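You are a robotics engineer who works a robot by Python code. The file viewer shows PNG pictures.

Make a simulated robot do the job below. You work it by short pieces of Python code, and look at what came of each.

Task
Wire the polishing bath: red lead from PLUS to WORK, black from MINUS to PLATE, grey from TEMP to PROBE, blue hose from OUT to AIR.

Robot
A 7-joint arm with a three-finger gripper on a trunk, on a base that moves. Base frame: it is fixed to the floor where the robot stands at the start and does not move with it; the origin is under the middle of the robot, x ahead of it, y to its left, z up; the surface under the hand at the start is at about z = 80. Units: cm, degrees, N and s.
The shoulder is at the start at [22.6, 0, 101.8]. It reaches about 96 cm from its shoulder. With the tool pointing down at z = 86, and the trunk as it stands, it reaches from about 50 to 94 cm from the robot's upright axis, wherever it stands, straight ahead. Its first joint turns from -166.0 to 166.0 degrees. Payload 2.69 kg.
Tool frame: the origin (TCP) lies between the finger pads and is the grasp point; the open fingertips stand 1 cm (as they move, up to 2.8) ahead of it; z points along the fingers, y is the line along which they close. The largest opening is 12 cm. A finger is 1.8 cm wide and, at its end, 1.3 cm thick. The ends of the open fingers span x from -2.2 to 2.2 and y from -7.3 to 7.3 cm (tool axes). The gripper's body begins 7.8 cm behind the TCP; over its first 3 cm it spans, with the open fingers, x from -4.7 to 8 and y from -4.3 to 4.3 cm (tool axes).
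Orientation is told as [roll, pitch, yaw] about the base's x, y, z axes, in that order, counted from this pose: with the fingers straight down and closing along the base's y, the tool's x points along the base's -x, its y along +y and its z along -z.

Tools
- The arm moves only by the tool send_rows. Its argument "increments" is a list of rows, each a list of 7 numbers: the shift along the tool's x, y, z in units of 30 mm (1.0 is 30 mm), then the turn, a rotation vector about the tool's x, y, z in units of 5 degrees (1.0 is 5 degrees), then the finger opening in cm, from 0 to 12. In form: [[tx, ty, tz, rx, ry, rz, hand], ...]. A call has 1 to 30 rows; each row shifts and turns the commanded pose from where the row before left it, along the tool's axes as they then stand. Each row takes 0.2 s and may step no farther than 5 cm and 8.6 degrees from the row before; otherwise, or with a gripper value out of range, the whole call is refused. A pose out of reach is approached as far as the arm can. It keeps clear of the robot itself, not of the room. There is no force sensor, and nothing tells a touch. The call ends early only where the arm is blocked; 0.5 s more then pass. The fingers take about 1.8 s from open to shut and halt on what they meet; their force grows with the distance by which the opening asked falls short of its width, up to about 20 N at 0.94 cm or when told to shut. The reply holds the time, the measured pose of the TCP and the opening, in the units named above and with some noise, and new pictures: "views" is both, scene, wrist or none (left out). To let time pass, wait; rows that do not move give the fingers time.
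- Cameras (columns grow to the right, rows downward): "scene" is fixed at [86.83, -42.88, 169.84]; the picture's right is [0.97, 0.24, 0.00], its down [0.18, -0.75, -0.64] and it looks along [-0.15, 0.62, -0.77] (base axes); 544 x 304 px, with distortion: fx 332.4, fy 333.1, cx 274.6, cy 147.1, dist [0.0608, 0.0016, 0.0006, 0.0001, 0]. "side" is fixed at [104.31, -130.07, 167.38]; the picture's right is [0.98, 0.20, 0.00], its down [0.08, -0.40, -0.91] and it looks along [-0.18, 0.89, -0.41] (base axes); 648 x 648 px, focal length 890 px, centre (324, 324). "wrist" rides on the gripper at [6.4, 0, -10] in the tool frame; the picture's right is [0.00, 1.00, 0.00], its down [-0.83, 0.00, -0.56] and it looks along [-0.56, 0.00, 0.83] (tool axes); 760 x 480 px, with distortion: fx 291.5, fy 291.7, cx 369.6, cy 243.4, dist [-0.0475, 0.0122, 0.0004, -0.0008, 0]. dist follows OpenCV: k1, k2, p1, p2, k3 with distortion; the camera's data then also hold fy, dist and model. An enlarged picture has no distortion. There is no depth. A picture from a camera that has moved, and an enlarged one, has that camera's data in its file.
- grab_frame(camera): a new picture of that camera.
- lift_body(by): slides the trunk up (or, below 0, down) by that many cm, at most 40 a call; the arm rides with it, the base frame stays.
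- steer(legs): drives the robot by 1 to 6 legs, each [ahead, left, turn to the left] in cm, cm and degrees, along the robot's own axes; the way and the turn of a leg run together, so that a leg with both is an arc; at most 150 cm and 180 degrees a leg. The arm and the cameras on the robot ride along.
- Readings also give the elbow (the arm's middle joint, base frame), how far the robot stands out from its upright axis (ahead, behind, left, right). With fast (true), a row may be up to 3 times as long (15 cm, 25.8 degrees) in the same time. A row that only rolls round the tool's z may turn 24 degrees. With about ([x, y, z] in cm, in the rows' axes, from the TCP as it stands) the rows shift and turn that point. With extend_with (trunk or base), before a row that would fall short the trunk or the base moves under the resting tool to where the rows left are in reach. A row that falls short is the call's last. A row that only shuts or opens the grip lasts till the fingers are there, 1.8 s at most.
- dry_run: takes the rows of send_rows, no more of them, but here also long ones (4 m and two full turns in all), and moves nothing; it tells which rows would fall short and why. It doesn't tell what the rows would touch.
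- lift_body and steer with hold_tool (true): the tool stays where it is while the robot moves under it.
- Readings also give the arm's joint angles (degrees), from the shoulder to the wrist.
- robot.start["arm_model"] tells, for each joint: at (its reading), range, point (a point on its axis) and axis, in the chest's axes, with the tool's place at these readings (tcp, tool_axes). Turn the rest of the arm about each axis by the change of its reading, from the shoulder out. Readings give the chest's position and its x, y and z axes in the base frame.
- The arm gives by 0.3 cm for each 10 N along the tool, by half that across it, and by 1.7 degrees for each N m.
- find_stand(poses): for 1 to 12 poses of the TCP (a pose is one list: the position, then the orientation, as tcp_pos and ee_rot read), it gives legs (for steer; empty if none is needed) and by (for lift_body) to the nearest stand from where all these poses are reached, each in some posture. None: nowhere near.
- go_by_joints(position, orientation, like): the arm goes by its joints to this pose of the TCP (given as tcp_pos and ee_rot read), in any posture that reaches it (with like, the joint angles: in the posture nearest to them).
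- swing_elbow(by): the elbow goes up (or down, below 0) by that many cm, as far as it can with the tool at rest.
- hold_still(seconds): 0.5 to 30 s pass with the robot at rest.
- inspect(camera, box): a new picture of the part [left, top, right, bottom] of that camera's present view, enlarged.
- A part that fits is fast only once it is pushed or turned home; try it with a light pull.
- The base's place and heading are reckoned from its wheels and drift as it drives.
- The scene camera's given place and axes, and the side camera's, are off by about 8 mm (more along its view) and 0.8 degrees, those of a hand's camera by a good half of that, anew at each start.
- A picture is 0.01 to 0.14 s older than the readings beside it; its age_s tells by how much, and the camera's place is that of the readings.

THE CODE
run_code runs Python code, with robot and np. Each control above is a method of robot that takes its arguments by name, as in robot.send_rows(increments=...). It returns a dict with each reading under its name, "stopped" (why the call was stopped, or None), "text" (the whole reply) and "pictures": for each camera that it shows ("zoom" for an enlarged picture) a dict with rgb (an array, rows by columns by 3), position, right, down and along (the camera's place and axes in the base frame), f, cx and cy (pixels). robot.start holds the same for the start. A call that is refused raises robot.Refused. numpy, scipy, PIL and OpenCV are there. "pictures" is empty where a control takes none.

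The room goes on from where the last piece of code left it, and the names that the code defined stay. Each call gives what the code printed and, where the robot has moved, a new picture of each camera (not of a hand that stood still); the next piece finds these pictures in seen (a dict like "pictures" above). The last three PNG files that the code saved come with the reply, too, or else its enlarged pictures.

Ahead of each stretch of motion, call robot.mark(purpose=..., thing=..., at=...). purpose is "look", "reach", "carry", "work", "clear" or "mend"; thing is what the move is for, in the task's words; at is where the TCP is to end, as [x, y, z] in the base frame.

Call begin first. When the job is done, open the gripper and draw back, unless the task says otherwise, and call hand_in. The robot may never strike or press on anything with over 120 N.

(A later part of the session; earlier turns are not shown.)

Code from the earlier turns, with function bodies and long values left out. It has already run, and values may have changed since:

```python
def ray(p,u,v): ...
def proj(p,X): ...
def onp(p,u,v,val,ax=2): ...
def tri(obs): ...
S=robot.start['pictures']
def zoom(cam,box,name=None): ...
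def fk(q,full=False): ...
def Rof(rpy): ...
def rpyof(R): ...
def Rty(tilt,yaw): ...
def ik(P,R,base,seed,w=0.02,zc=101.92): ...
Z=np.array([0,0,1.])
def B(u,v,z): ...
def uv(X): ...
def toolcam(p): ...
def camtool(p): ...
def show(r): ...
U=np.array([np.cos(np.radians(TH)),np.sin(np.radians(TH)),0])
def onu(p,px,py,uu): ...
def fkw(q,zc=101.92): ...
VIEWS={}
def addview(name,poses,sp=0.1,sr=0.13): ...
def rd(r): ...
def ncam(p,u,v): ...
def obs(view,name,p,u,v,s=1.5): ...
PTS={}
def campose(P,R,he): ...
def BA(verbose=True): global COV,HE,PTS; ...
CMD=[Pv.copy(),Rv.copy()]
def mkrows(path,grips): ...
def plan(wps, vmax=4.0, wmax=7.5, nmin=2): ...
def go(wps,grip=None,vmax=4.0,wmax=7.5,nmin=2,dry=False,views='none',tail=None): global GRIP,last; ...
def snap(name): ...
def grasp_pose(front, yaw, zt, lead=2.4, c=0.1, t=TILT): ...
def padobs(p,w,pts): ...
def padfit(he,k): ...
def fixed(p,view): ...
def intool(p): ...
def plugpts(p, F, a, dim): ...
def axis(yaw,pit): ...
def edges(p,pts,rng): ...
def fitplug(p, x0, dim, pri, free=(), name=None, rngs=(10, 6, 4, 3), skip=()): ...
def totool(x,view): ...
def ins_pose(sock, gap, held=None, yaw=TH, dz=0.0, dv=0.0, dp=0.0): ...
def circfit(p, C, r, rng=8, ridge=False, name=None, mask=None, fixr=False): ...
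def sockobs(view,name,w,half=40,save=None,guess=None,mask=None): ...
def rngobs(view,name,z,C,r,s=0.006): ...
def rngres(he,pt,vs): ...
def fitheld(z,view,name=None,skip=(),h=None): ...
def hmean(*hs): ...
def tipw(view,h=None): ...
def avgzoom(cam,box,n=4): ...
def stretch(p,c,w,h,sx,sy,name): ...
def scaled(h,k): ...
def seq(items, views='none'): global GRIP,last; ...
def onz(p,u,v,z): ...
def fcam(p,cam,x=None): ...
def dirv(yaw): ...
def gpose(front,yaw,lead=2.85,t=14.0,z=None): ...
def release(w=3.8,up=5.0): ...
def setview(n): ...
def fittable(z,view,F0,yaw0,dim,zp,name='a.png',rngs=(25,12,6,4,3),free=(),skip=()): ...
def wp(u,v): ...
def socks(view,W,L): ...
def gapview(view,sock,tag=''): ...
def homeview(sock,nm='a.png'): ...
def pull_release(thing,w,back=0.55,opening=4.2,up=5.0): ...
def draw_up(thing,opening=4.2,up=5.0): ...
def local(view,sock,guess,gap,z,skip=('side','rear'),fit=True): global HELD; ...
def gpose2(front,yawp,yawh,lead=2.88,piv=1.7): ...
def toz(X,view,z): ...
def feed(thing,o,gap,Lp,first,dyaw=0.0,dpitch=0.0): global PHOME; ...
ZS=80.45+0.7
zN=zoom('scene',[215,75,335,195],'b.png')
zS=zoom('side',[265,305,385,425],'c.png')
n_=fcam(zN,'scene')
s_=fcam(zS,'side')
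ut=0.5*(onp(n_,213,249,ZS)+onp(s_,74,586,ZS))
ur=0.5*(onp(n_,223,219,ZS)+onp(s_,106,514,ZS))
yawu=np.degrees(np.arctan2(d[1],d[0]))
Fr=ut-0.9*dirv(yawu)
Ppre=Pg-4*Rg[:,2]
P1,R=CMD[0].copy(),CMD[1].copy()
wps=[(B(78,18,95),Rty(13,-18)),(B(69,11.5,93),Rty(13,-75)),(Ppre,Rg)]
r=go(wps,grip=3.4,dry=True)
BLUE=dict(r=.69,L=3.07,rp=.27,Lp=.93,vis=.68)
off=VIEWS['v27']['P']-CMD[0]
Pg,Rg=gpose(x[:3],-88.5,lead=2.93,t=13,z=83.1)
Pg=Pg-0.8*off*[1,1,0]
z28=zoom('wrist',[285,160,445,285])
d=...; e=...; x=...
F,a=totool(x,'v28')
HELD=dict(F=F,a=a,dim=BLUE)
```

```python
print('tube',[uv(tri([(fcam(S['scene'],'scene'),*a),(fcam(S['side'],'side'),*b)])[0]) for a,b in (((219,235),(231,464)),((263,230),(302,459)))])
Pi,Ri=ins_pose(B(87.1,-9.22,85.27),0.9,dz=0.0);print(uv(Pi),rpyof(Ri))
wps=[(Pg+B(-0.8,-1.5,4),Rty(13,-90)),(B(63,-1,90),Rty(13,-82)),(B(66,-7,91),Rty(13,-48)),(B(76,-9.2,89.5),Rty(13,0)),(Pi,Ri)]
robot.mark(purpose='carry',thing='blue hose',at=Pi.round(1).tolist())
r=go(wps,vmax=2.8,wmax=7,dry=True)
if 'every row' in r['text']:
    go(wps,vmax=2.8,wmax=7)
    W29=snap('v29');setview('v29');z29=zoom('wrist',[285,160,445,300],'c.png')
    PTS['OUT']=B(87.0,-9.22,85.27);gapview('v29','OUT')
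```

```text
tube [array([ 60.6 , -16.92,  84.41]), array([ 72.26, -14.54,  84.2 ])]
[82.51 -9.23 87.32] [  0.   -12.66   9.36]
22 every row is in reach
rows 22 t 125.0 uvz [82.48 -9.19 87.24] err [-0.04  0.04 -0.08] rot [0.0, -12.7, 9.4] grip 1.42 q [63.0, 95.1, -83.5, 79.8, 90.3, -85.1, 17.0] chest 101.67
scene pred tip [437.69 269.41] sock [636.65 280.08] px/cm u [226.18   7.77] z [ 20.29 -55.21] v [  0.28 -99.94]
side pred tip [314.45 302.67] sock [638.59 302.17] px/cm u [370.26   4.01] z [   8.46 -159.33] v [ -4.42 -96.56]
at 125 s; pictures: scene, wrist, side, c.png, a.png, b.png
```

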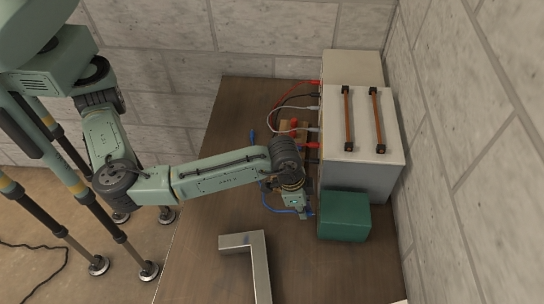

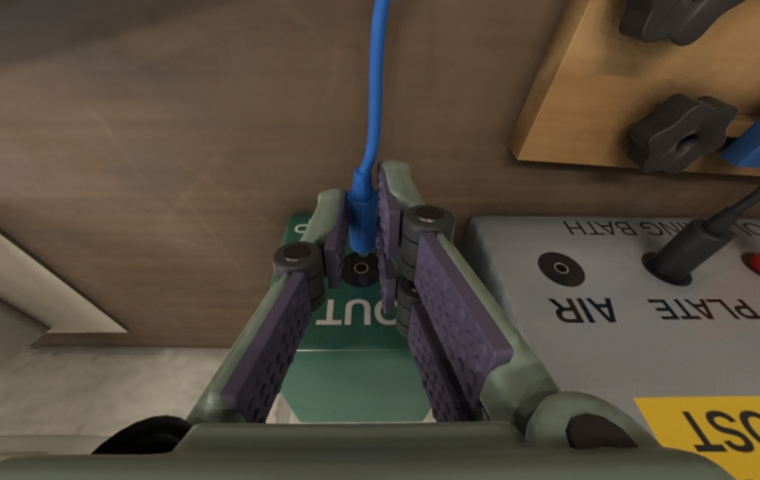

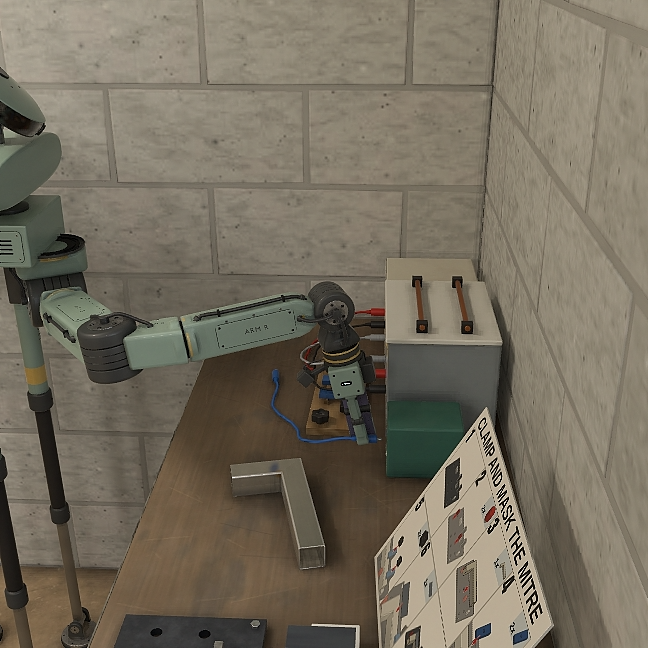

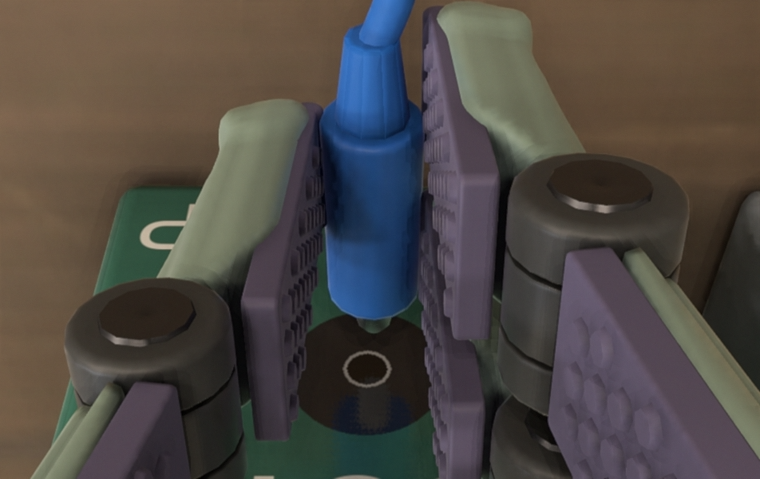

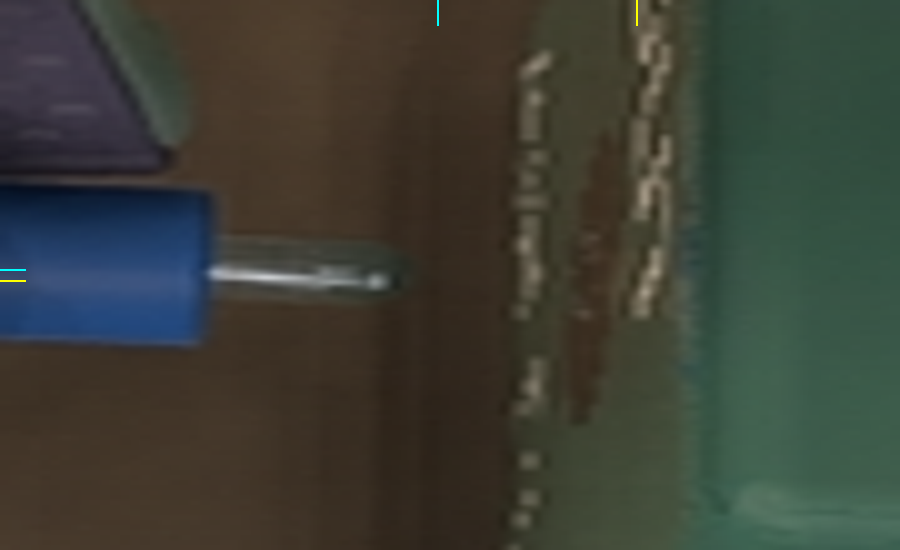

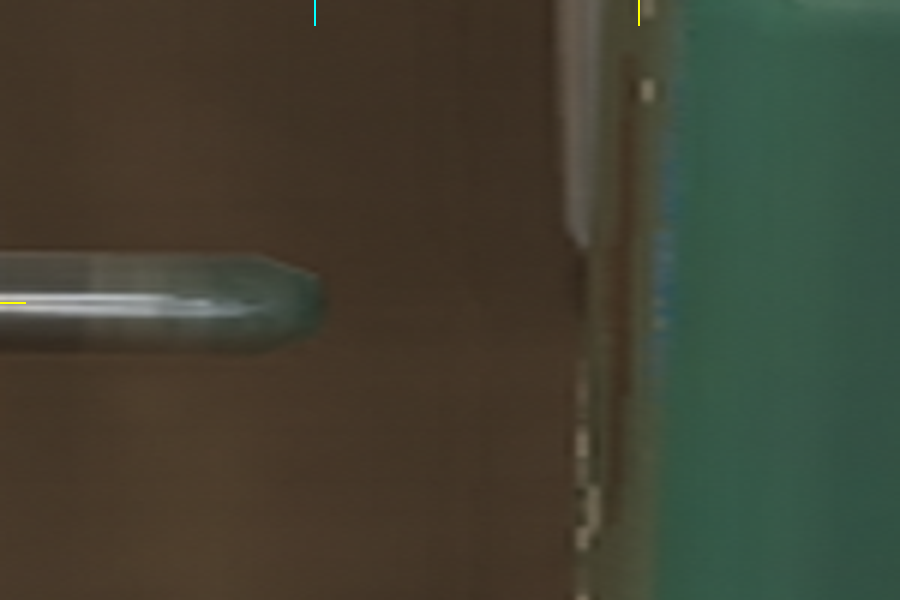

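```python
HELD['dim']=BLUE=dict(BLUE,Lp=.9)
o=local('v29','OUT',(360.5,268),0.80,z29,skip=('pin',))
z,C,r=sockobs('v29','AIR',W29,guess=(561.5,269));c=fixed(z,'v29')['position'];print('AIR by size',uv(c+(C-c)*1.292/r))
```

```text
plug front [85.28 -9.17 85.14] yaw,pitch [8.76 1.53] tip [86.18 -9.18 85.16] rms 0.83 | tool F [-2.31 -0.04  2.68] tilt 11.12 tip [-3.19 -0.05  2.85]
socket [87.36 -9.31 85.12] | by models: gap 1.18 dv,dz [0.13 0.04] | by given gap: dv,dz [ 0.13 -0.31]
AIR disc [87.3   2.37 85.2 ] 1.299 0.26 ring [87.3   2.41 85.17] 0.36 0.16
AIR by size [87.23  2.31 85.26]
at 125 s; pictures: a.png
```

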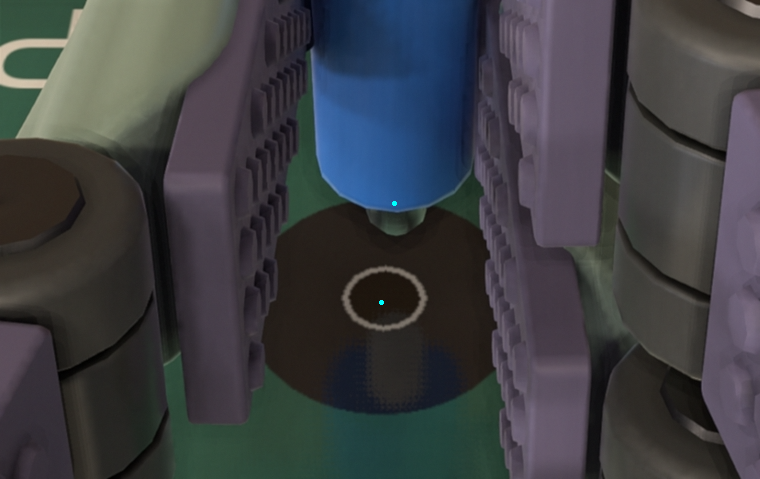

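```python
def local2(view,guess,gap,uf,tipxy,ringxy,rp,lt,rr=.36):
    zz=zoom('wrist',[guess[0]-63,guess[1]-50,guess[0]+64,guess[1]+30]);p=fixed(zz,view)
    C,r,e=circfit(p,onu(p,*ringxy,uf),rr,rng=7,ridge=True);c=p['position']
    d=ray(p,*tipxy)[1];s=abs(d[2]);co=np.sqrt(1-s*s)
    ext=np.sqrt((lt*s)**2+(rp*co)**2)     # reach of the rounded end across the line of sight
    Q=onu(p,*tipxy,uf-gap-lt);Q=Q-Z*ext/co
    print('ring',uv(C),round(r,3),'dv,dz',uv(Q-C)[1:]);return uv(Q-C)
for lt in (.27,.33): o=local2('v29',(360.5,268),0.80,87.05,(396,236.5),(384.5,298),.265,lt)
```

```text
ring [87.05 -9.28 85.32] 0.354 dv,dz [ 0.12 -0.18]
ring [87.05 -9.28 85.32] 0.354 dv,dz [ 0.12 -0.17]
at 125 s; pictures: 378_zoom.png, 379_zoom.png
```

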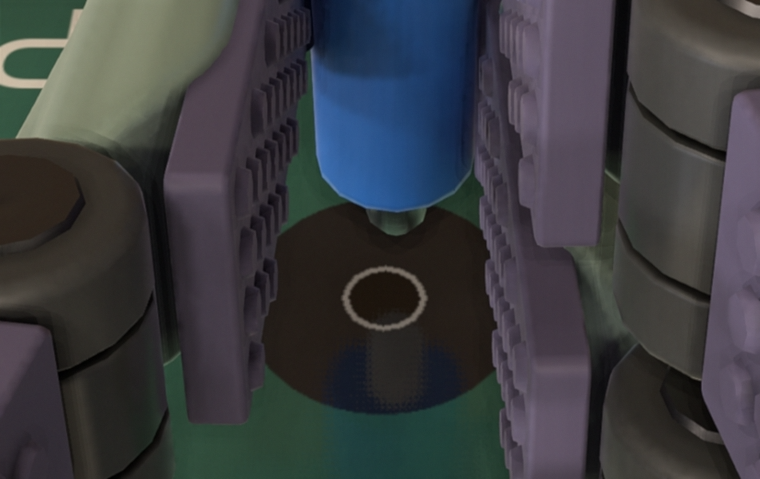

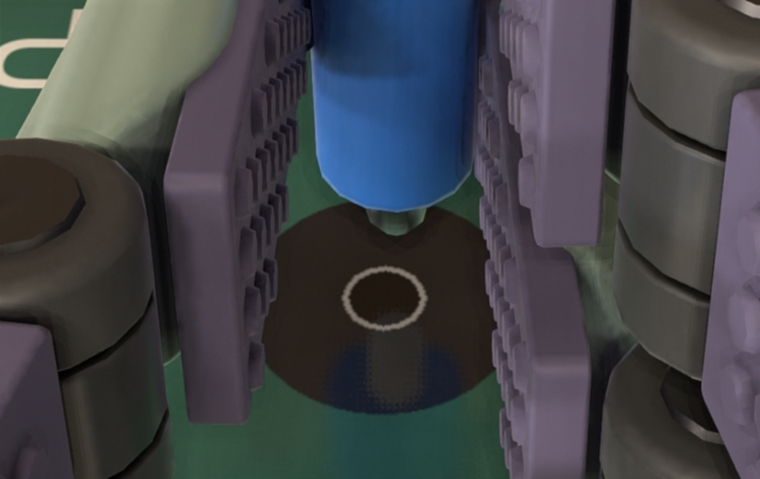

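```python
z=feed('blue hose',[0,0.12,-0.16],0.80,0.9,0.35)
zz=zoom('wrist',[300,215,427,295],'a.png');homeview('OUT','b.png')
```

```text
rows 5 t 126.1 uvz [83.33 -9.44 87.48] err [-0.34 -0.09 -0.  ] rot [0.0, -12.6, 9.4] grip 1.42 q [61.2, 95.2, -83.3, 76.7, 90.2, -85.6, 15.8] chest 101.68
b.png origin 145 239 scale 3 3
at 126 s; pictures: scene, wrist, side, a.png, b.png
```

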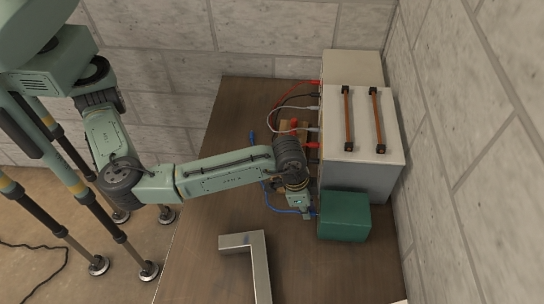

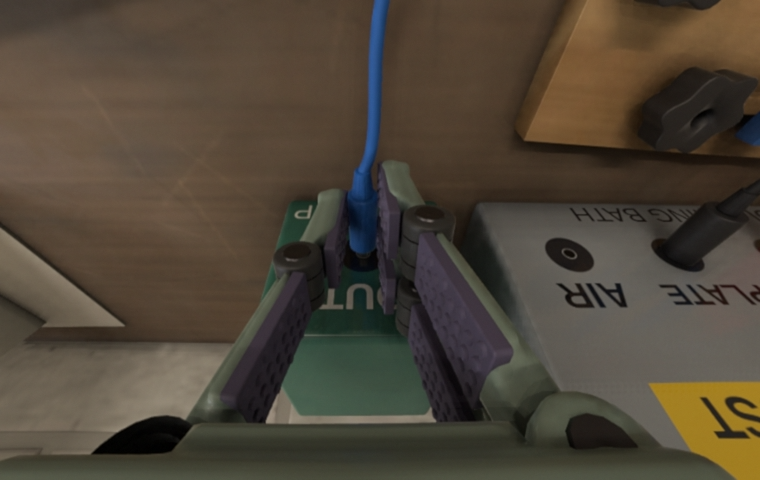

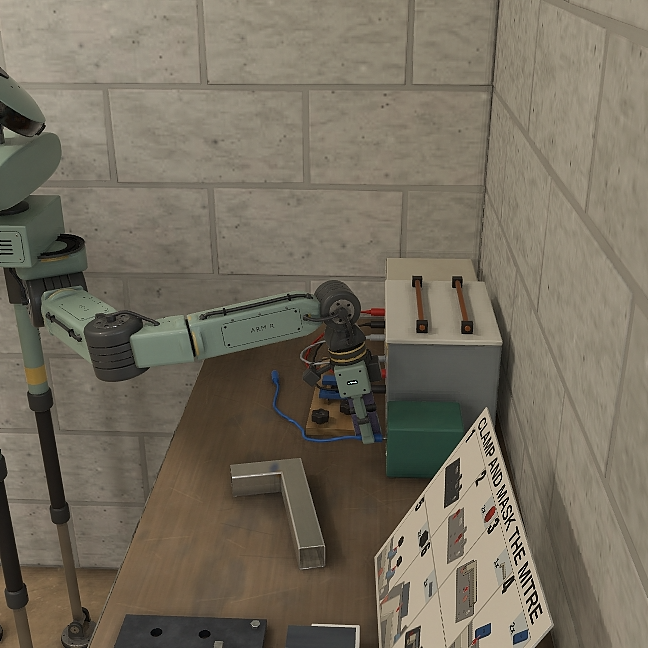

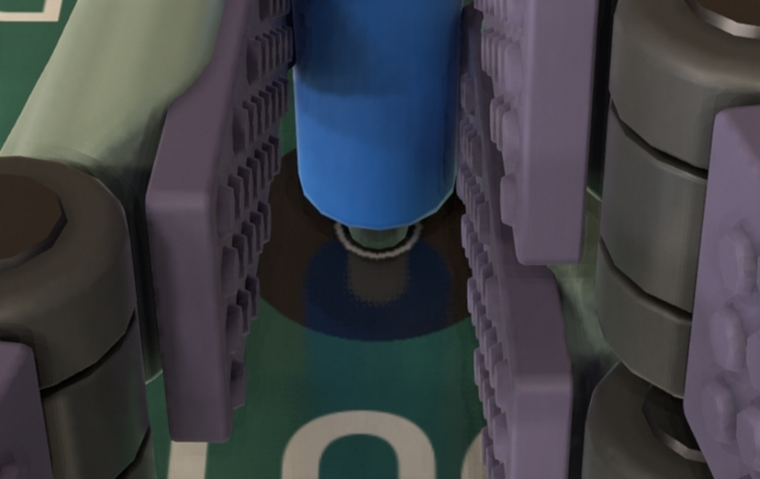

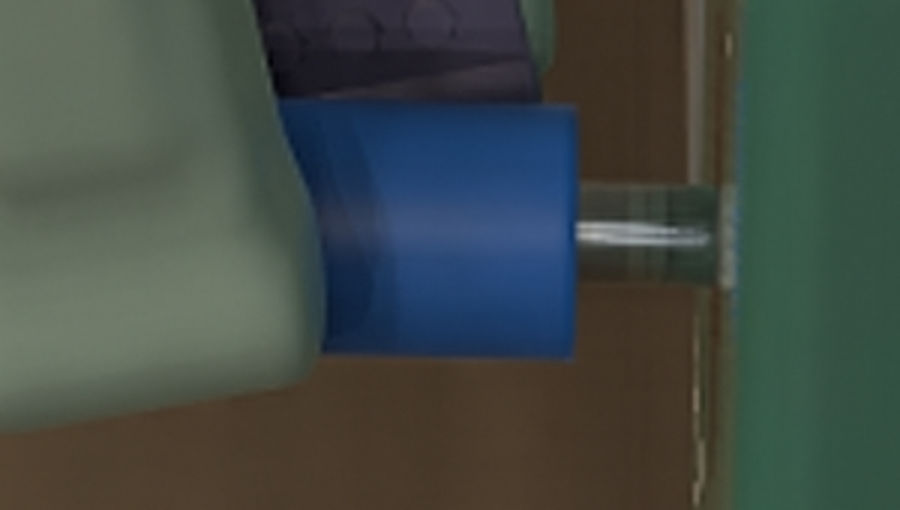

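```python
go([(CMD[0]+1.05*U-0.06*Z,CMD[1])],vmax=0.4)
homeview('OUT');z=zoom('wrist',[265,150,465,330],'b.png')
```

```text
rows 5 t 127.3 uvz [84.24 -9.32 87.56] err [-0.48  0.03  0.14] rot [0.1, -12.1, 9.2] grip 1.42 q [59.5, 95.2, -83.4, 73.9, 90.2, -86.1, 14.8] chest 101.74
a.png origin 145 239 scale 3 3
at 127 s; pictures: scene, wrist, side, a.png, b.png
```

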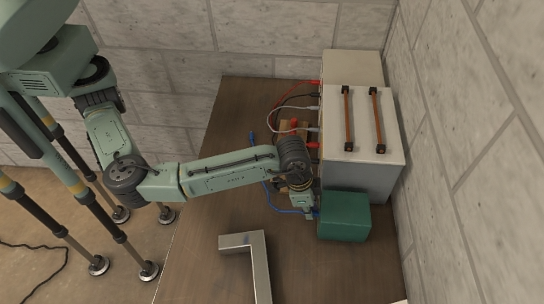

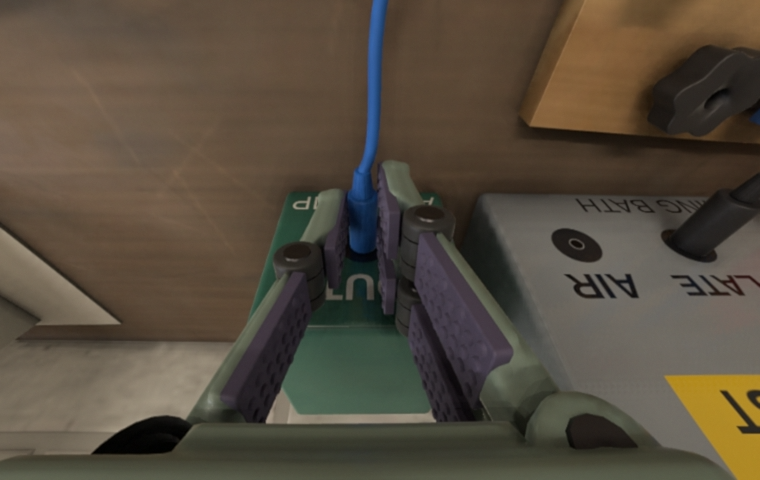

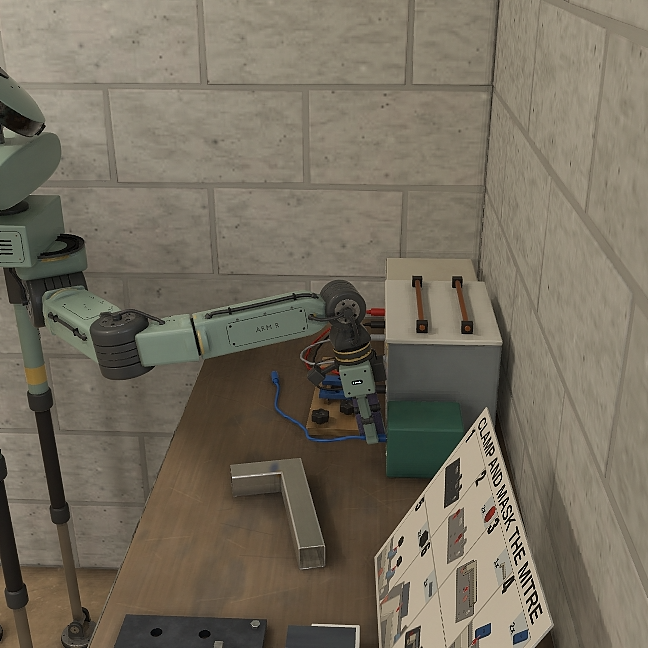

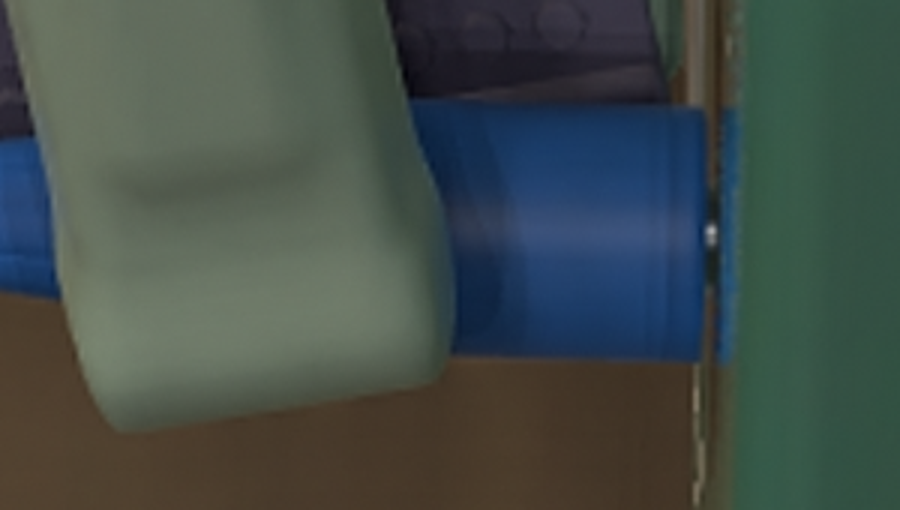

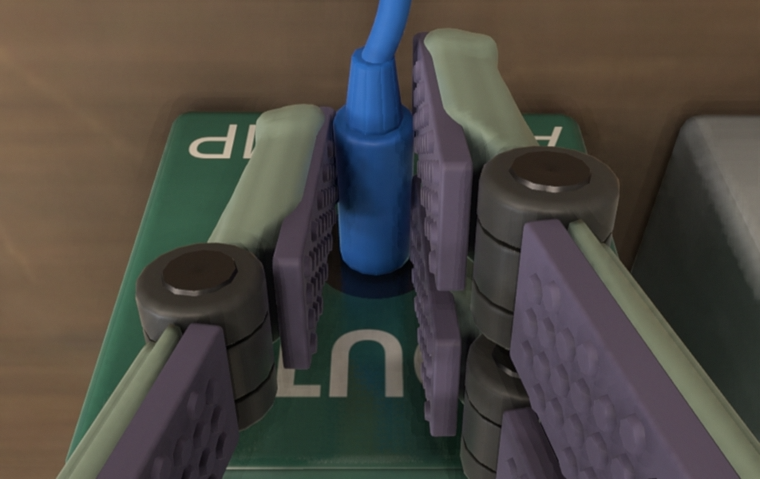

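```python
go([(CMD[0]+0.24*U-0.02*Z,CMD[1])],vmax=0.4)
homeview('OUT')
zN=zoom('scene',[215,110,306,161],'b.png');zS=zoom('side',[240,345,348,453],'c.png')
```

```text
rows 3 t 128.0 uvz [84.27 -9.34 87.56] err [-0.69  0.01  0.16] rot [0.2, -11.6, 9.3] grip 1.42 q [59.1, 95.1, -83.4, 73.3, 90.3, -86.5, 14.4] chest 101.74
a.png origin 145 239 scale 3 3
at 128 s; pictures: scene, wrist, side, a.png, b.png, c.png
```

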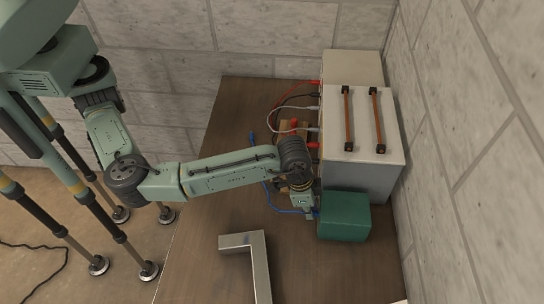

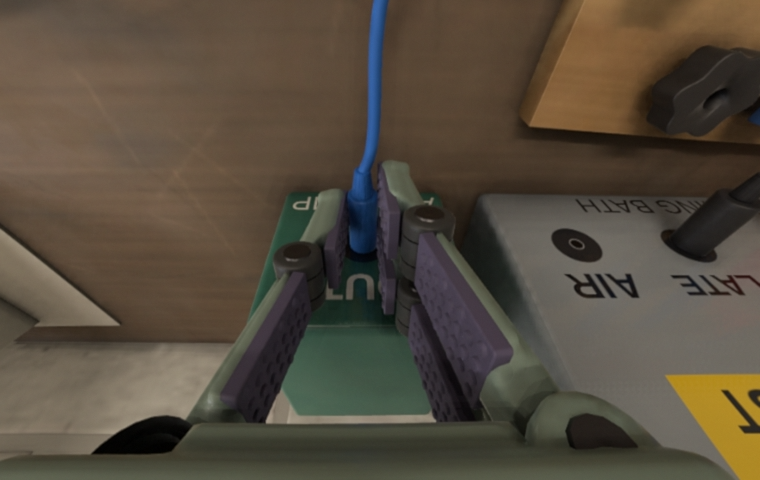

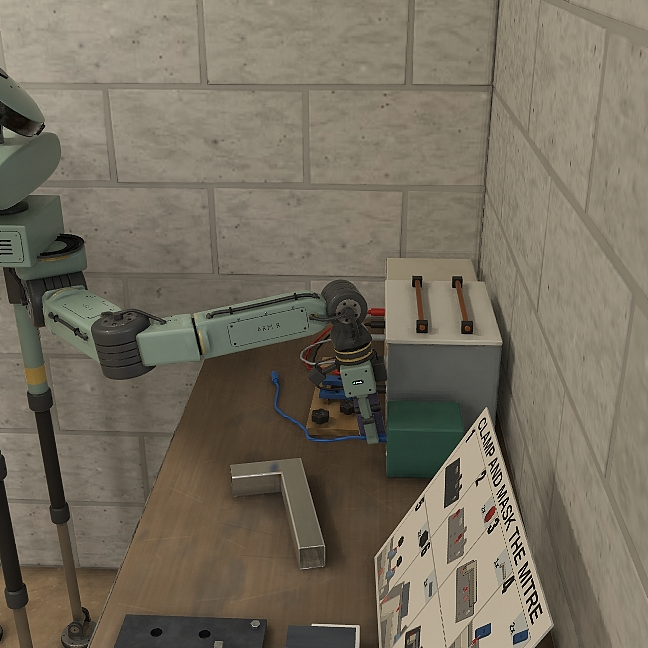

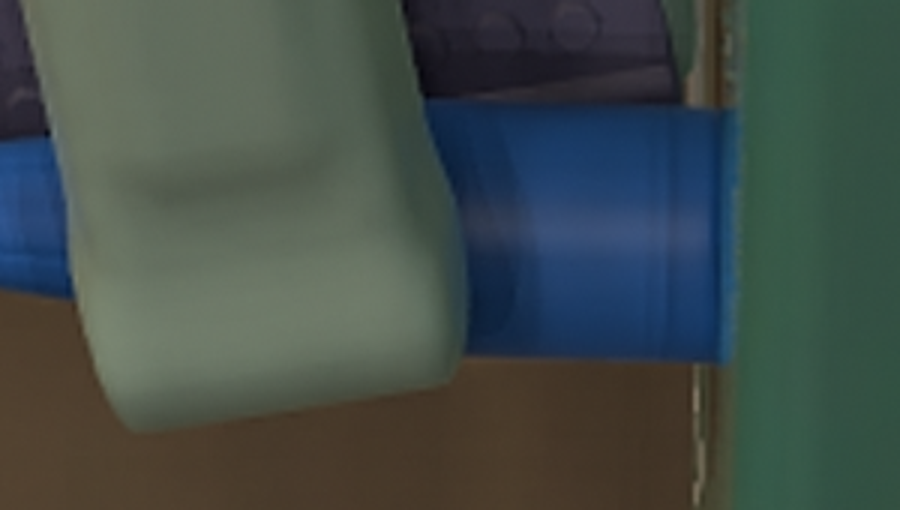

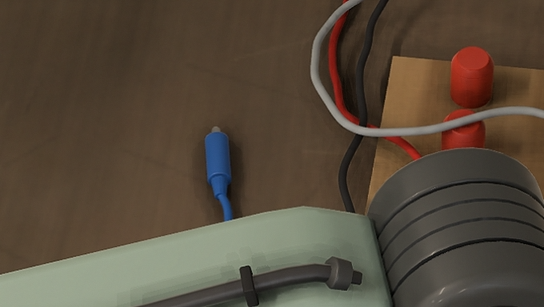

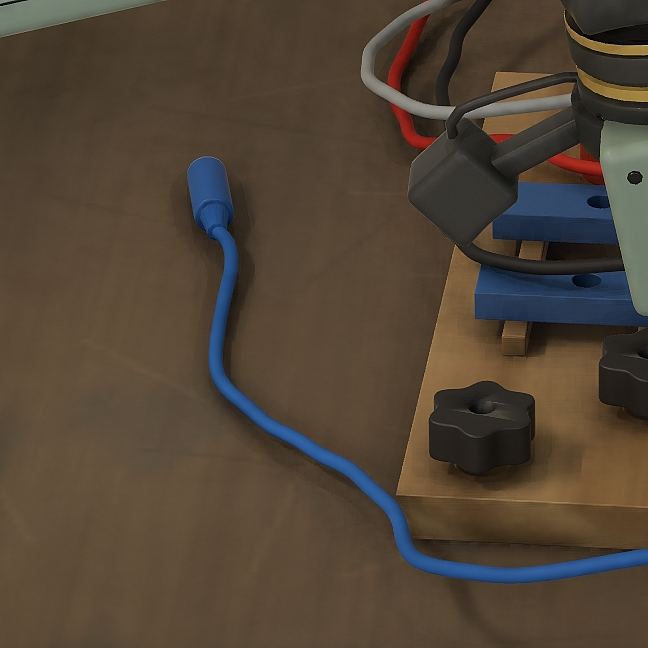

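```python
n_=fcam(zN,'scene');s_=fcam(zS,'side')
ut=onp(n_,215,127,81.1);ur=onp(n_,220.5,195,81.1);d=ut-ur;yawu=np.degrees(np.arctan2(d[1],d[0]));print(uv(ut),uv(ur),yawu,np.linalg.norm(d))
f2=onp(s_,205,173,81.1);r2=onp(s_,216,231,81.1);d=f2-r2;print(uv(f2),uv(r2),np.degrees(np.arctan2(d[1],d[0])))
pull_release('blue hose',1.31,back=0.55)
homeview('OUT','b.png')
Fr=ut-0.9*dirv(yawu);Pg,Rg=gpose(Fr,yawu,lead=2.9,t=13,z=83.15);Ppre=Pg-4*Rg[:,2]
draw_up('blue hose',opening=3.2)
robot.mark(purpose='reach',thing='blue hose',at=Pg.round(1).tolist())
wps=[(B(75,-1,95),Rty(13,38)),(B(65.5,13,92.5),Rty(13,95)),(Ppre,Rg)]
r=go(wps,grip=3.6,dry=True)
if 'every row' in r['text']:
    go(wps,grip=3.6)
    W30=snap('v30');setview('v30');z30=zoom('wrist',[285,135,445,255])
    x,_=fittable(z30,'v30',Fr,yawu,BLUE,81.1,skip=('pin',))
```

```text
[63.76 23.74 81.1 ] [64.74 18.54 81.1 ] 109.59344738241826 5.289482011798732
[63.93 22.84 81.1 ] [64.74 18.51 81.1 ] 109.56703972634524
rows 4 t 129.2 uvz [84.09 -9.34 87.44] err [0.09 0.01 0.04] rot [0.2, -12.9, 9.1] grip 1.44 chest 101.81
b.png origin 145 239 scale 3 3
rows 5 t 131.1 uvz [82.42 -9.37 92.43] err [ 0.01 -0.01  0.15] rot [0.2, -13.0, 9.1] grip 3.24 chest 101.66
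16 every row is in reach
rows 16 t 134.8 uvz [64.48 19.22 87.11] err [-0.15  0.1   0.06] rot [-0.1, -13.1, 109.6] grip 3.66 q [57.5, 87.4, -76.2, 117.6, 102.6, -93.2, -38.9] chest 102.14
front [64.13 22.65 81.16] yaw,pitch [109.48   2.43] rms 0.72 {'r': 0.69, 'L': 3.07, 'rp': 0.27, 'Lp': 0.9, 'vis': 0.68}
at 135 s; pictures: scene, wrist, side, b.png, a.png
```

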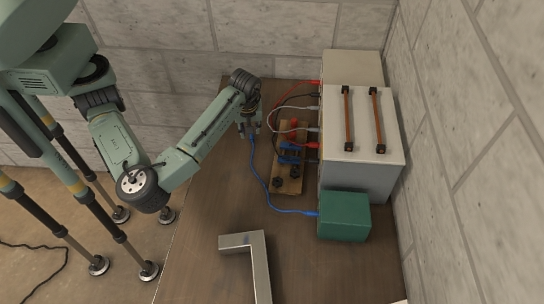

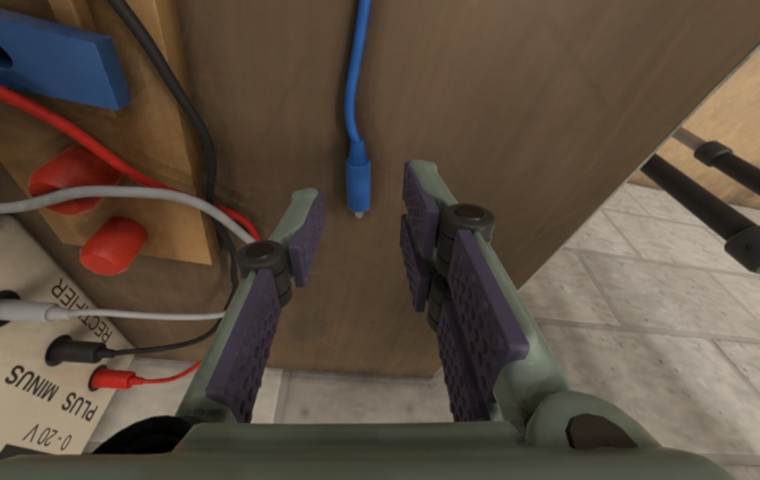

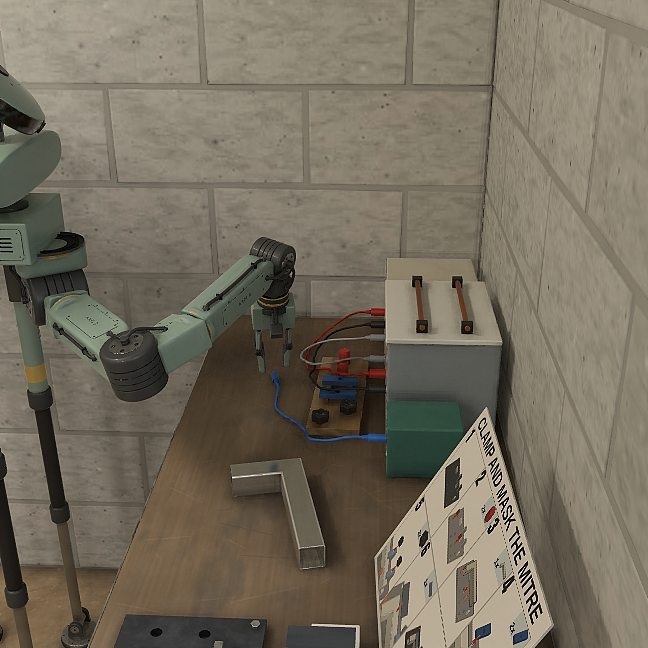

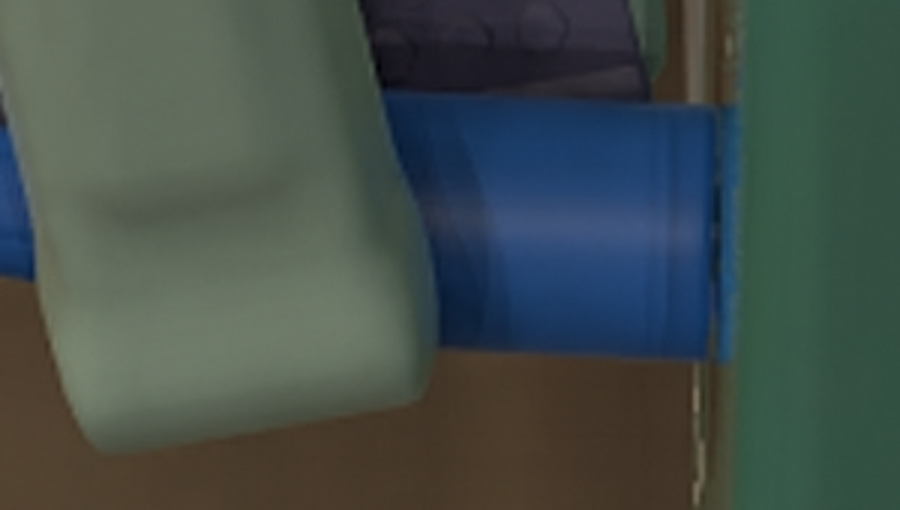

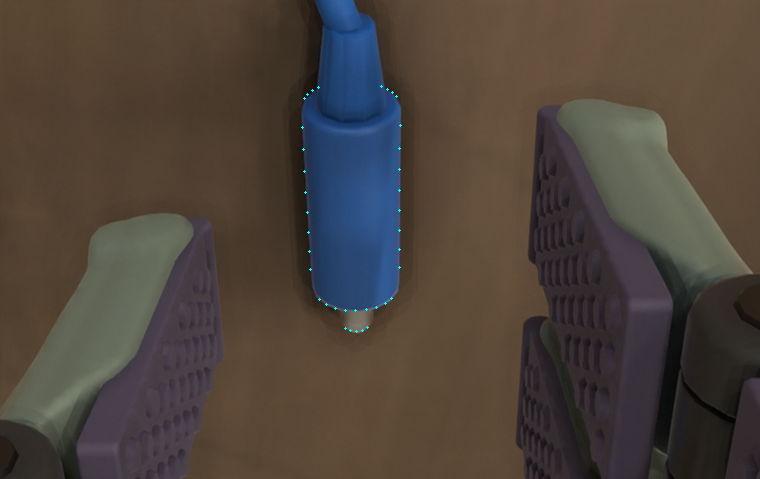

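```python
homeview('OUT','b.png')
Fr=toz(x[:3],'v30',81.1);off=VIEWS['v30']['P']-CMD[0];print(uv(off))
Pg,Rg=gpose(Fr,109.5,lead=2.95,t=13,z=83.12);Pg=Pg-0.8*off*[1,1,0];print(uv(Pg))
robot.mark(purpose='reach',thing='blue hose',at=Pg.round(1).tolist())
go([(Pg,Rg)],grip=2.8,vmax=1.5,tail=[0.0])
W31=snap('v31');setview('v31');z31=zoom('wrist',[285,160,445,285])
x,d,e,sd=fitplug(fixed(z31,'v31'),np.r_[Fr,109.5,0],BLUE,lambda x:[x[4]/.3,(x[2]-81.08)/.03],rngs=(15,8,4,3),name='a.png',skip=('pin',))
F,a=totool(x,'v31');HELD=dict(F=F,a=a,dim=BLUE);print(uv(x[:3]),x[3:],F,a,np.degrees(np.arctan2(a[2],-a[0])),'lead',F@a,e)
```

```text
b.png origin 145 239 scale 3 3
[-0.19  0.05  0.04]
[64.81 19.75 83.12]
rows 6 t 136.8 uvz [64.51 19.76 83.22] err [-0.31  0.01  0.1 ] rot [0.1, -13.1, 109.6] grip 1.36 q [57.3, 85.3, -80.6, 118.1, 98.7, -90.4, -39.2] chest 101.85
[63.97 22.72 81.07] [109.87   1.79] [-2.46 -0.01  2.76] [-0.98  0.    0.2 ] 11.279354752525524 lead 2.9541412775226044 0.8865892162355372
at 137 s; pictures: scene, wrist, side, b.png, a.png
```

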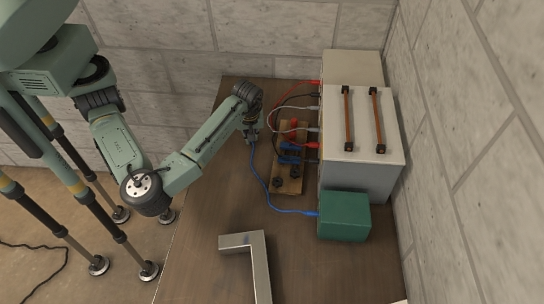

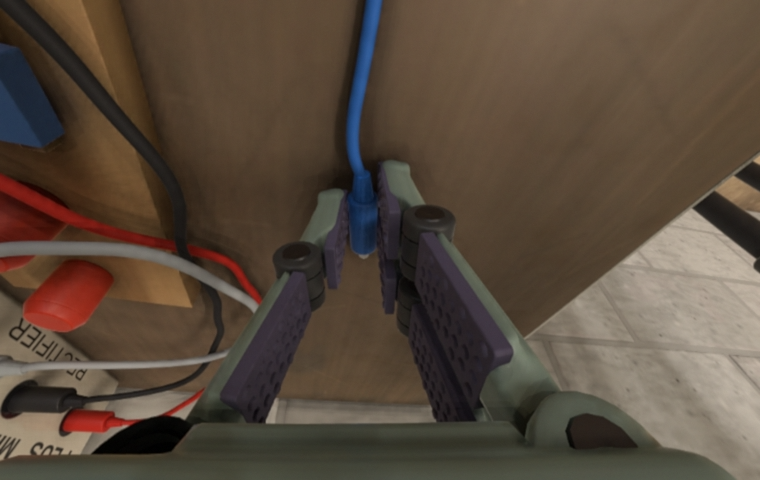

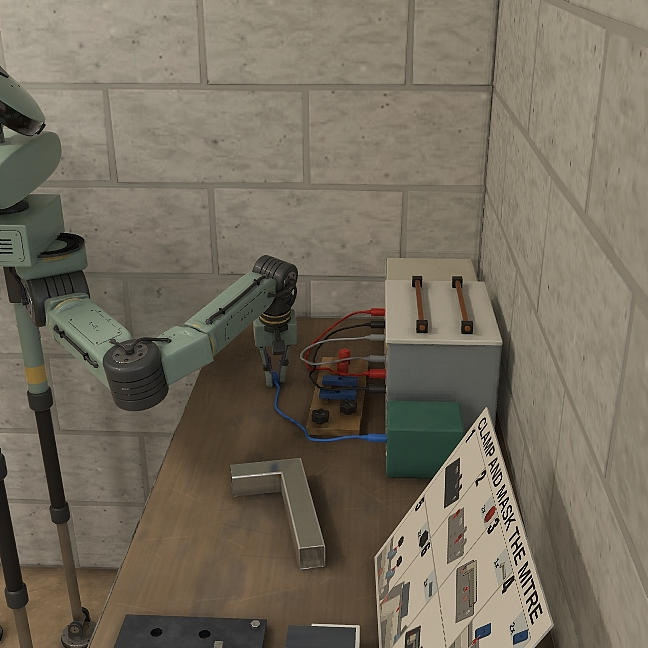

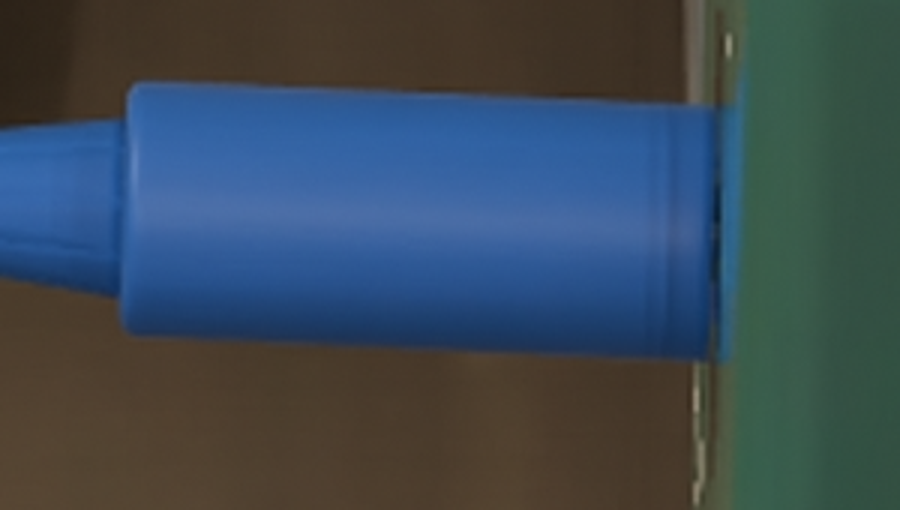

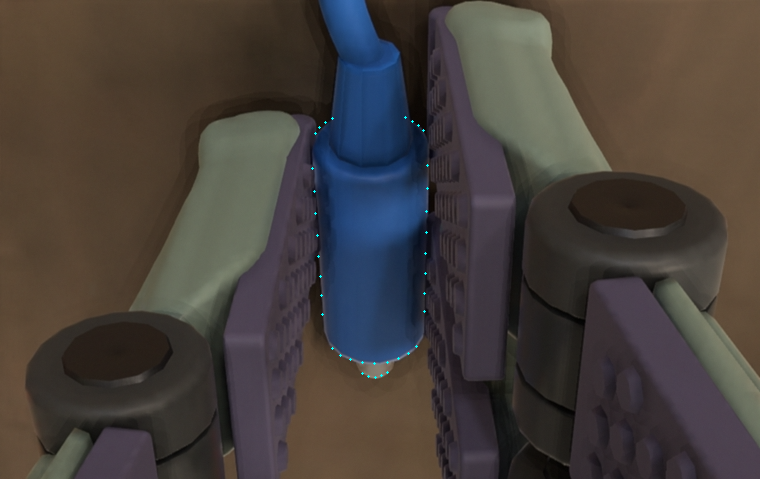

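```python
a=np.array([-np.cos(np.radians(12.8)),0,np.sin(np.radians(12.8))]);HELD=dict(F=np.array([-2.4,-0.01,2.68]),a=a,dim=BLUE)
Pi,Ri=ins_pose(B(87.25,2.3,85.3),0.8,dz=0.05);print(uv(Pi),rpyof(Ri))
wps=[(Pg+B(0.2,-1.0,5),Rty(13,104)),(B(69,10.5,94),Rty(13,58)),(B(79.5,3,92.5),Rty(13,14)),(Pi+B(-0.4,0,1.8),Ri),(Pi,Ri)]
robot.mark(purpose='carry',thing='blue hose',at=Pi.round(1).tolist())
r=go(wps,vmax=3.0,wmax=7,dry=True)
if 'every row' in r['text']:
    go(wps,vmax=3.0,wmax=7)
    W32=snap('v32');setview('v32');zz=zoom('wrist',[297,218,424,298],'c.png')
    PTS['AIR']=B(87.1,2.3,85.27);gapview('v32','AIR')
```

```text
[82.62  2.31 87.43] [  0.  -12.8   9. ]
19 every row is in reach
rows 19 t 141.1 uvz [82.59  2.13 87.59] err [-0.03 -0.18  0.16] rot [0.1, -13.2, 8.9] grip 1.36 q [57.2, 97.3, -84.9, 89.1, 90.2, -83.9, 32.6] chest 101.9
scene pred tip [488.35 284.68] sock [641.46 280.21] px/cm u [209.34   6.59] z [ 19.19 -59.36] v [ -0.09 -85.75]
side pred tip [376.06 288.32] sock [634.79 301.55] px/cm u [347.82   3.48] z [   8.02 -152.26] v [ -4.33 -84.94]
at 141 s; pictures: scene, wrist, side, c.png, a.png, b.png
```

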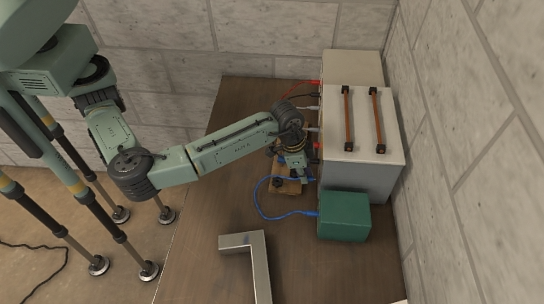

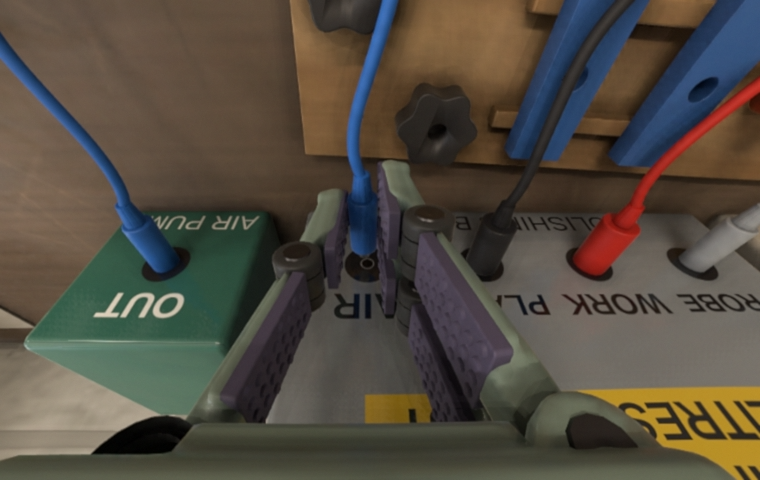

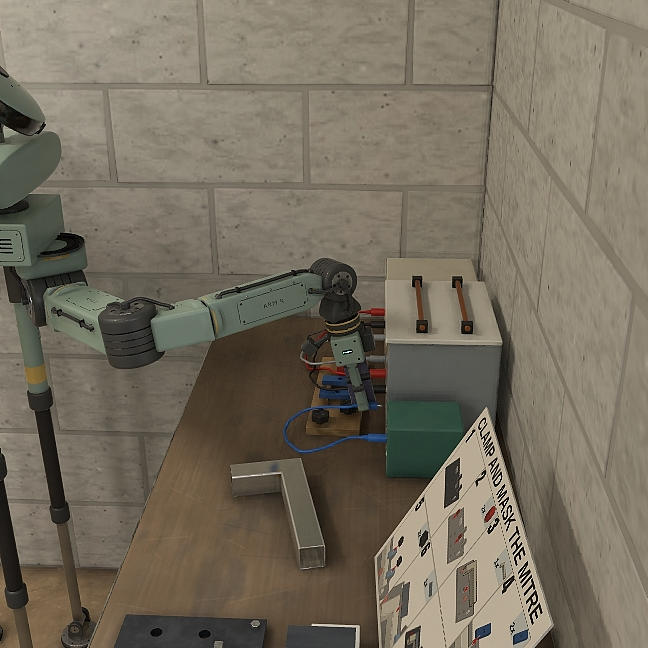

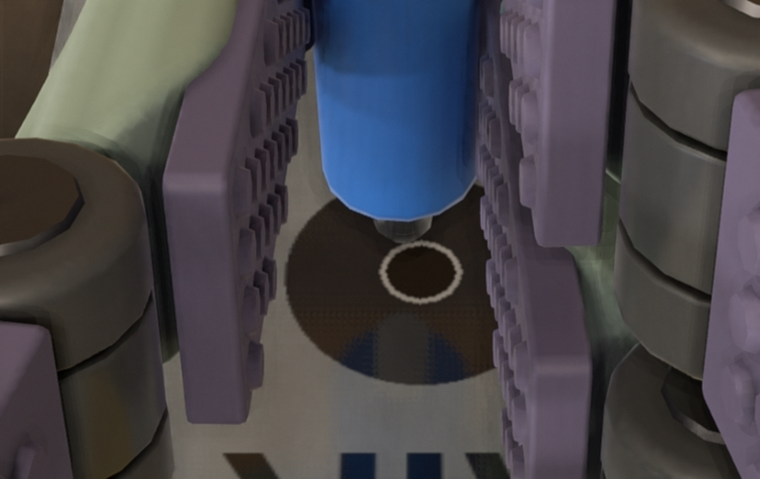

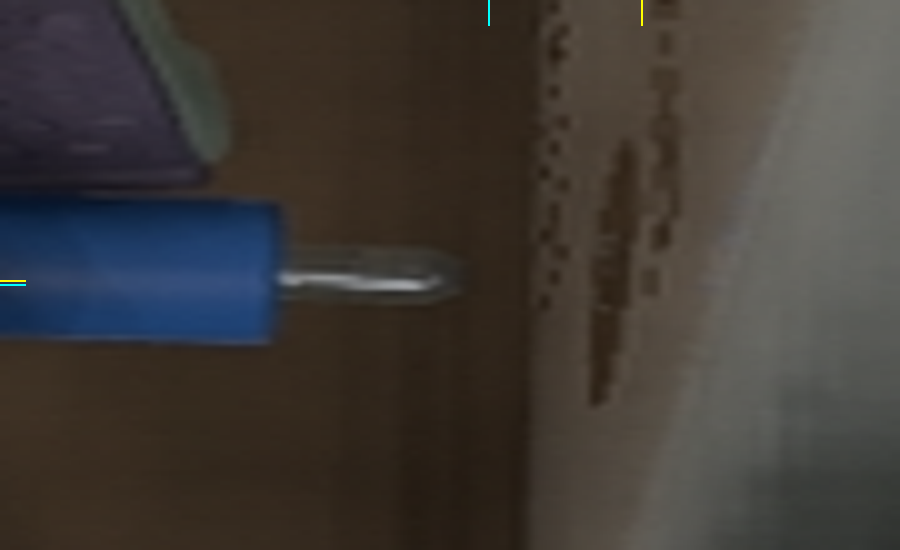

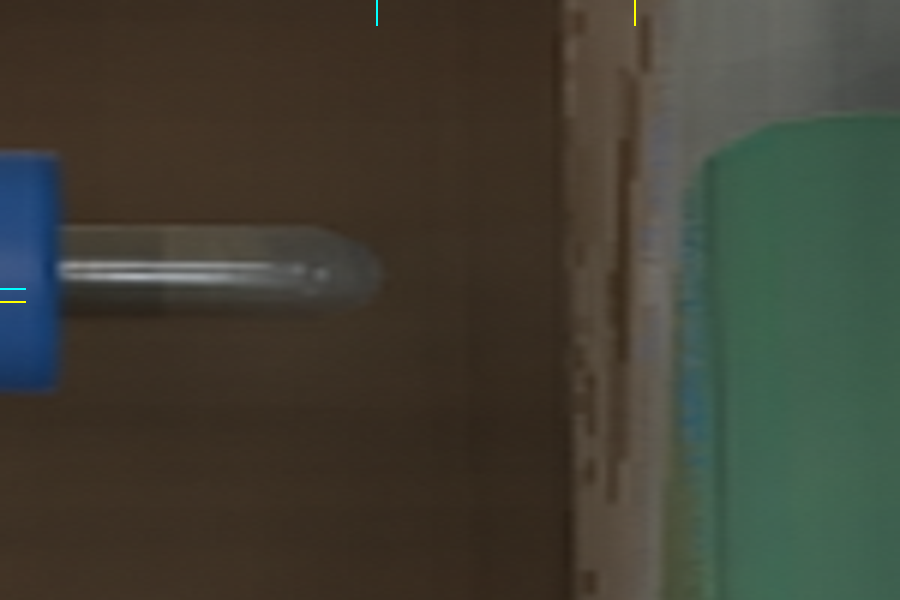

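```python
def local3(p,gap,uf,tipxy,ringxy,rp,lt,rr=.36):
    C,r,e=circfit(p,onu(p,*ringxy,uf),rr,rng=7,ridge=True)
    d=ray(p,*tipxy)[1];s=abs(d[2]);co=np.sqrt(1-s*s);ext=np.sqrt((lt*s)**2+(rp*co)**2)
    Q=onu(p,*tipxy,uf-gap-lt)-Z*ext/co;print('ring',uv(C),round(r,3),'dv,dz',uv(Q-C)[1:]);return uv(Q-C)
o=local3(fixed(zz,'v32'),0.70,87.15,(402,243),(421,272),.265,.28)
o[2]=0.6*o[2]+0.4*0.12
assert abs(o[1])<.3 and abs(o[2])<.3
z=feed('blue hose',o,0.70,0.93,0.4,dpitch=-0.5)
zz=zoom('wrist',[300,215,427,295],'a.png');homeview('AIR','b.png')
```

```text
ring [87.15  2.24 85.31] 0.352 dv,dz [-0.16  0.12]
rows 4 t 142.3 uvz [83.47  2.34 87.47] err [-0.26 -0.13  0.12] rot [0.0, -12.4, 9.0] grip 1.36 q [55.0, 97.1, -85.2, 85.9, 90.3, -84.8, 31.6] chest 101.9
b.png origin 140 246 scale 3 3
at 142 s; pictures: scene, wrist, side, a.png, b.png
```

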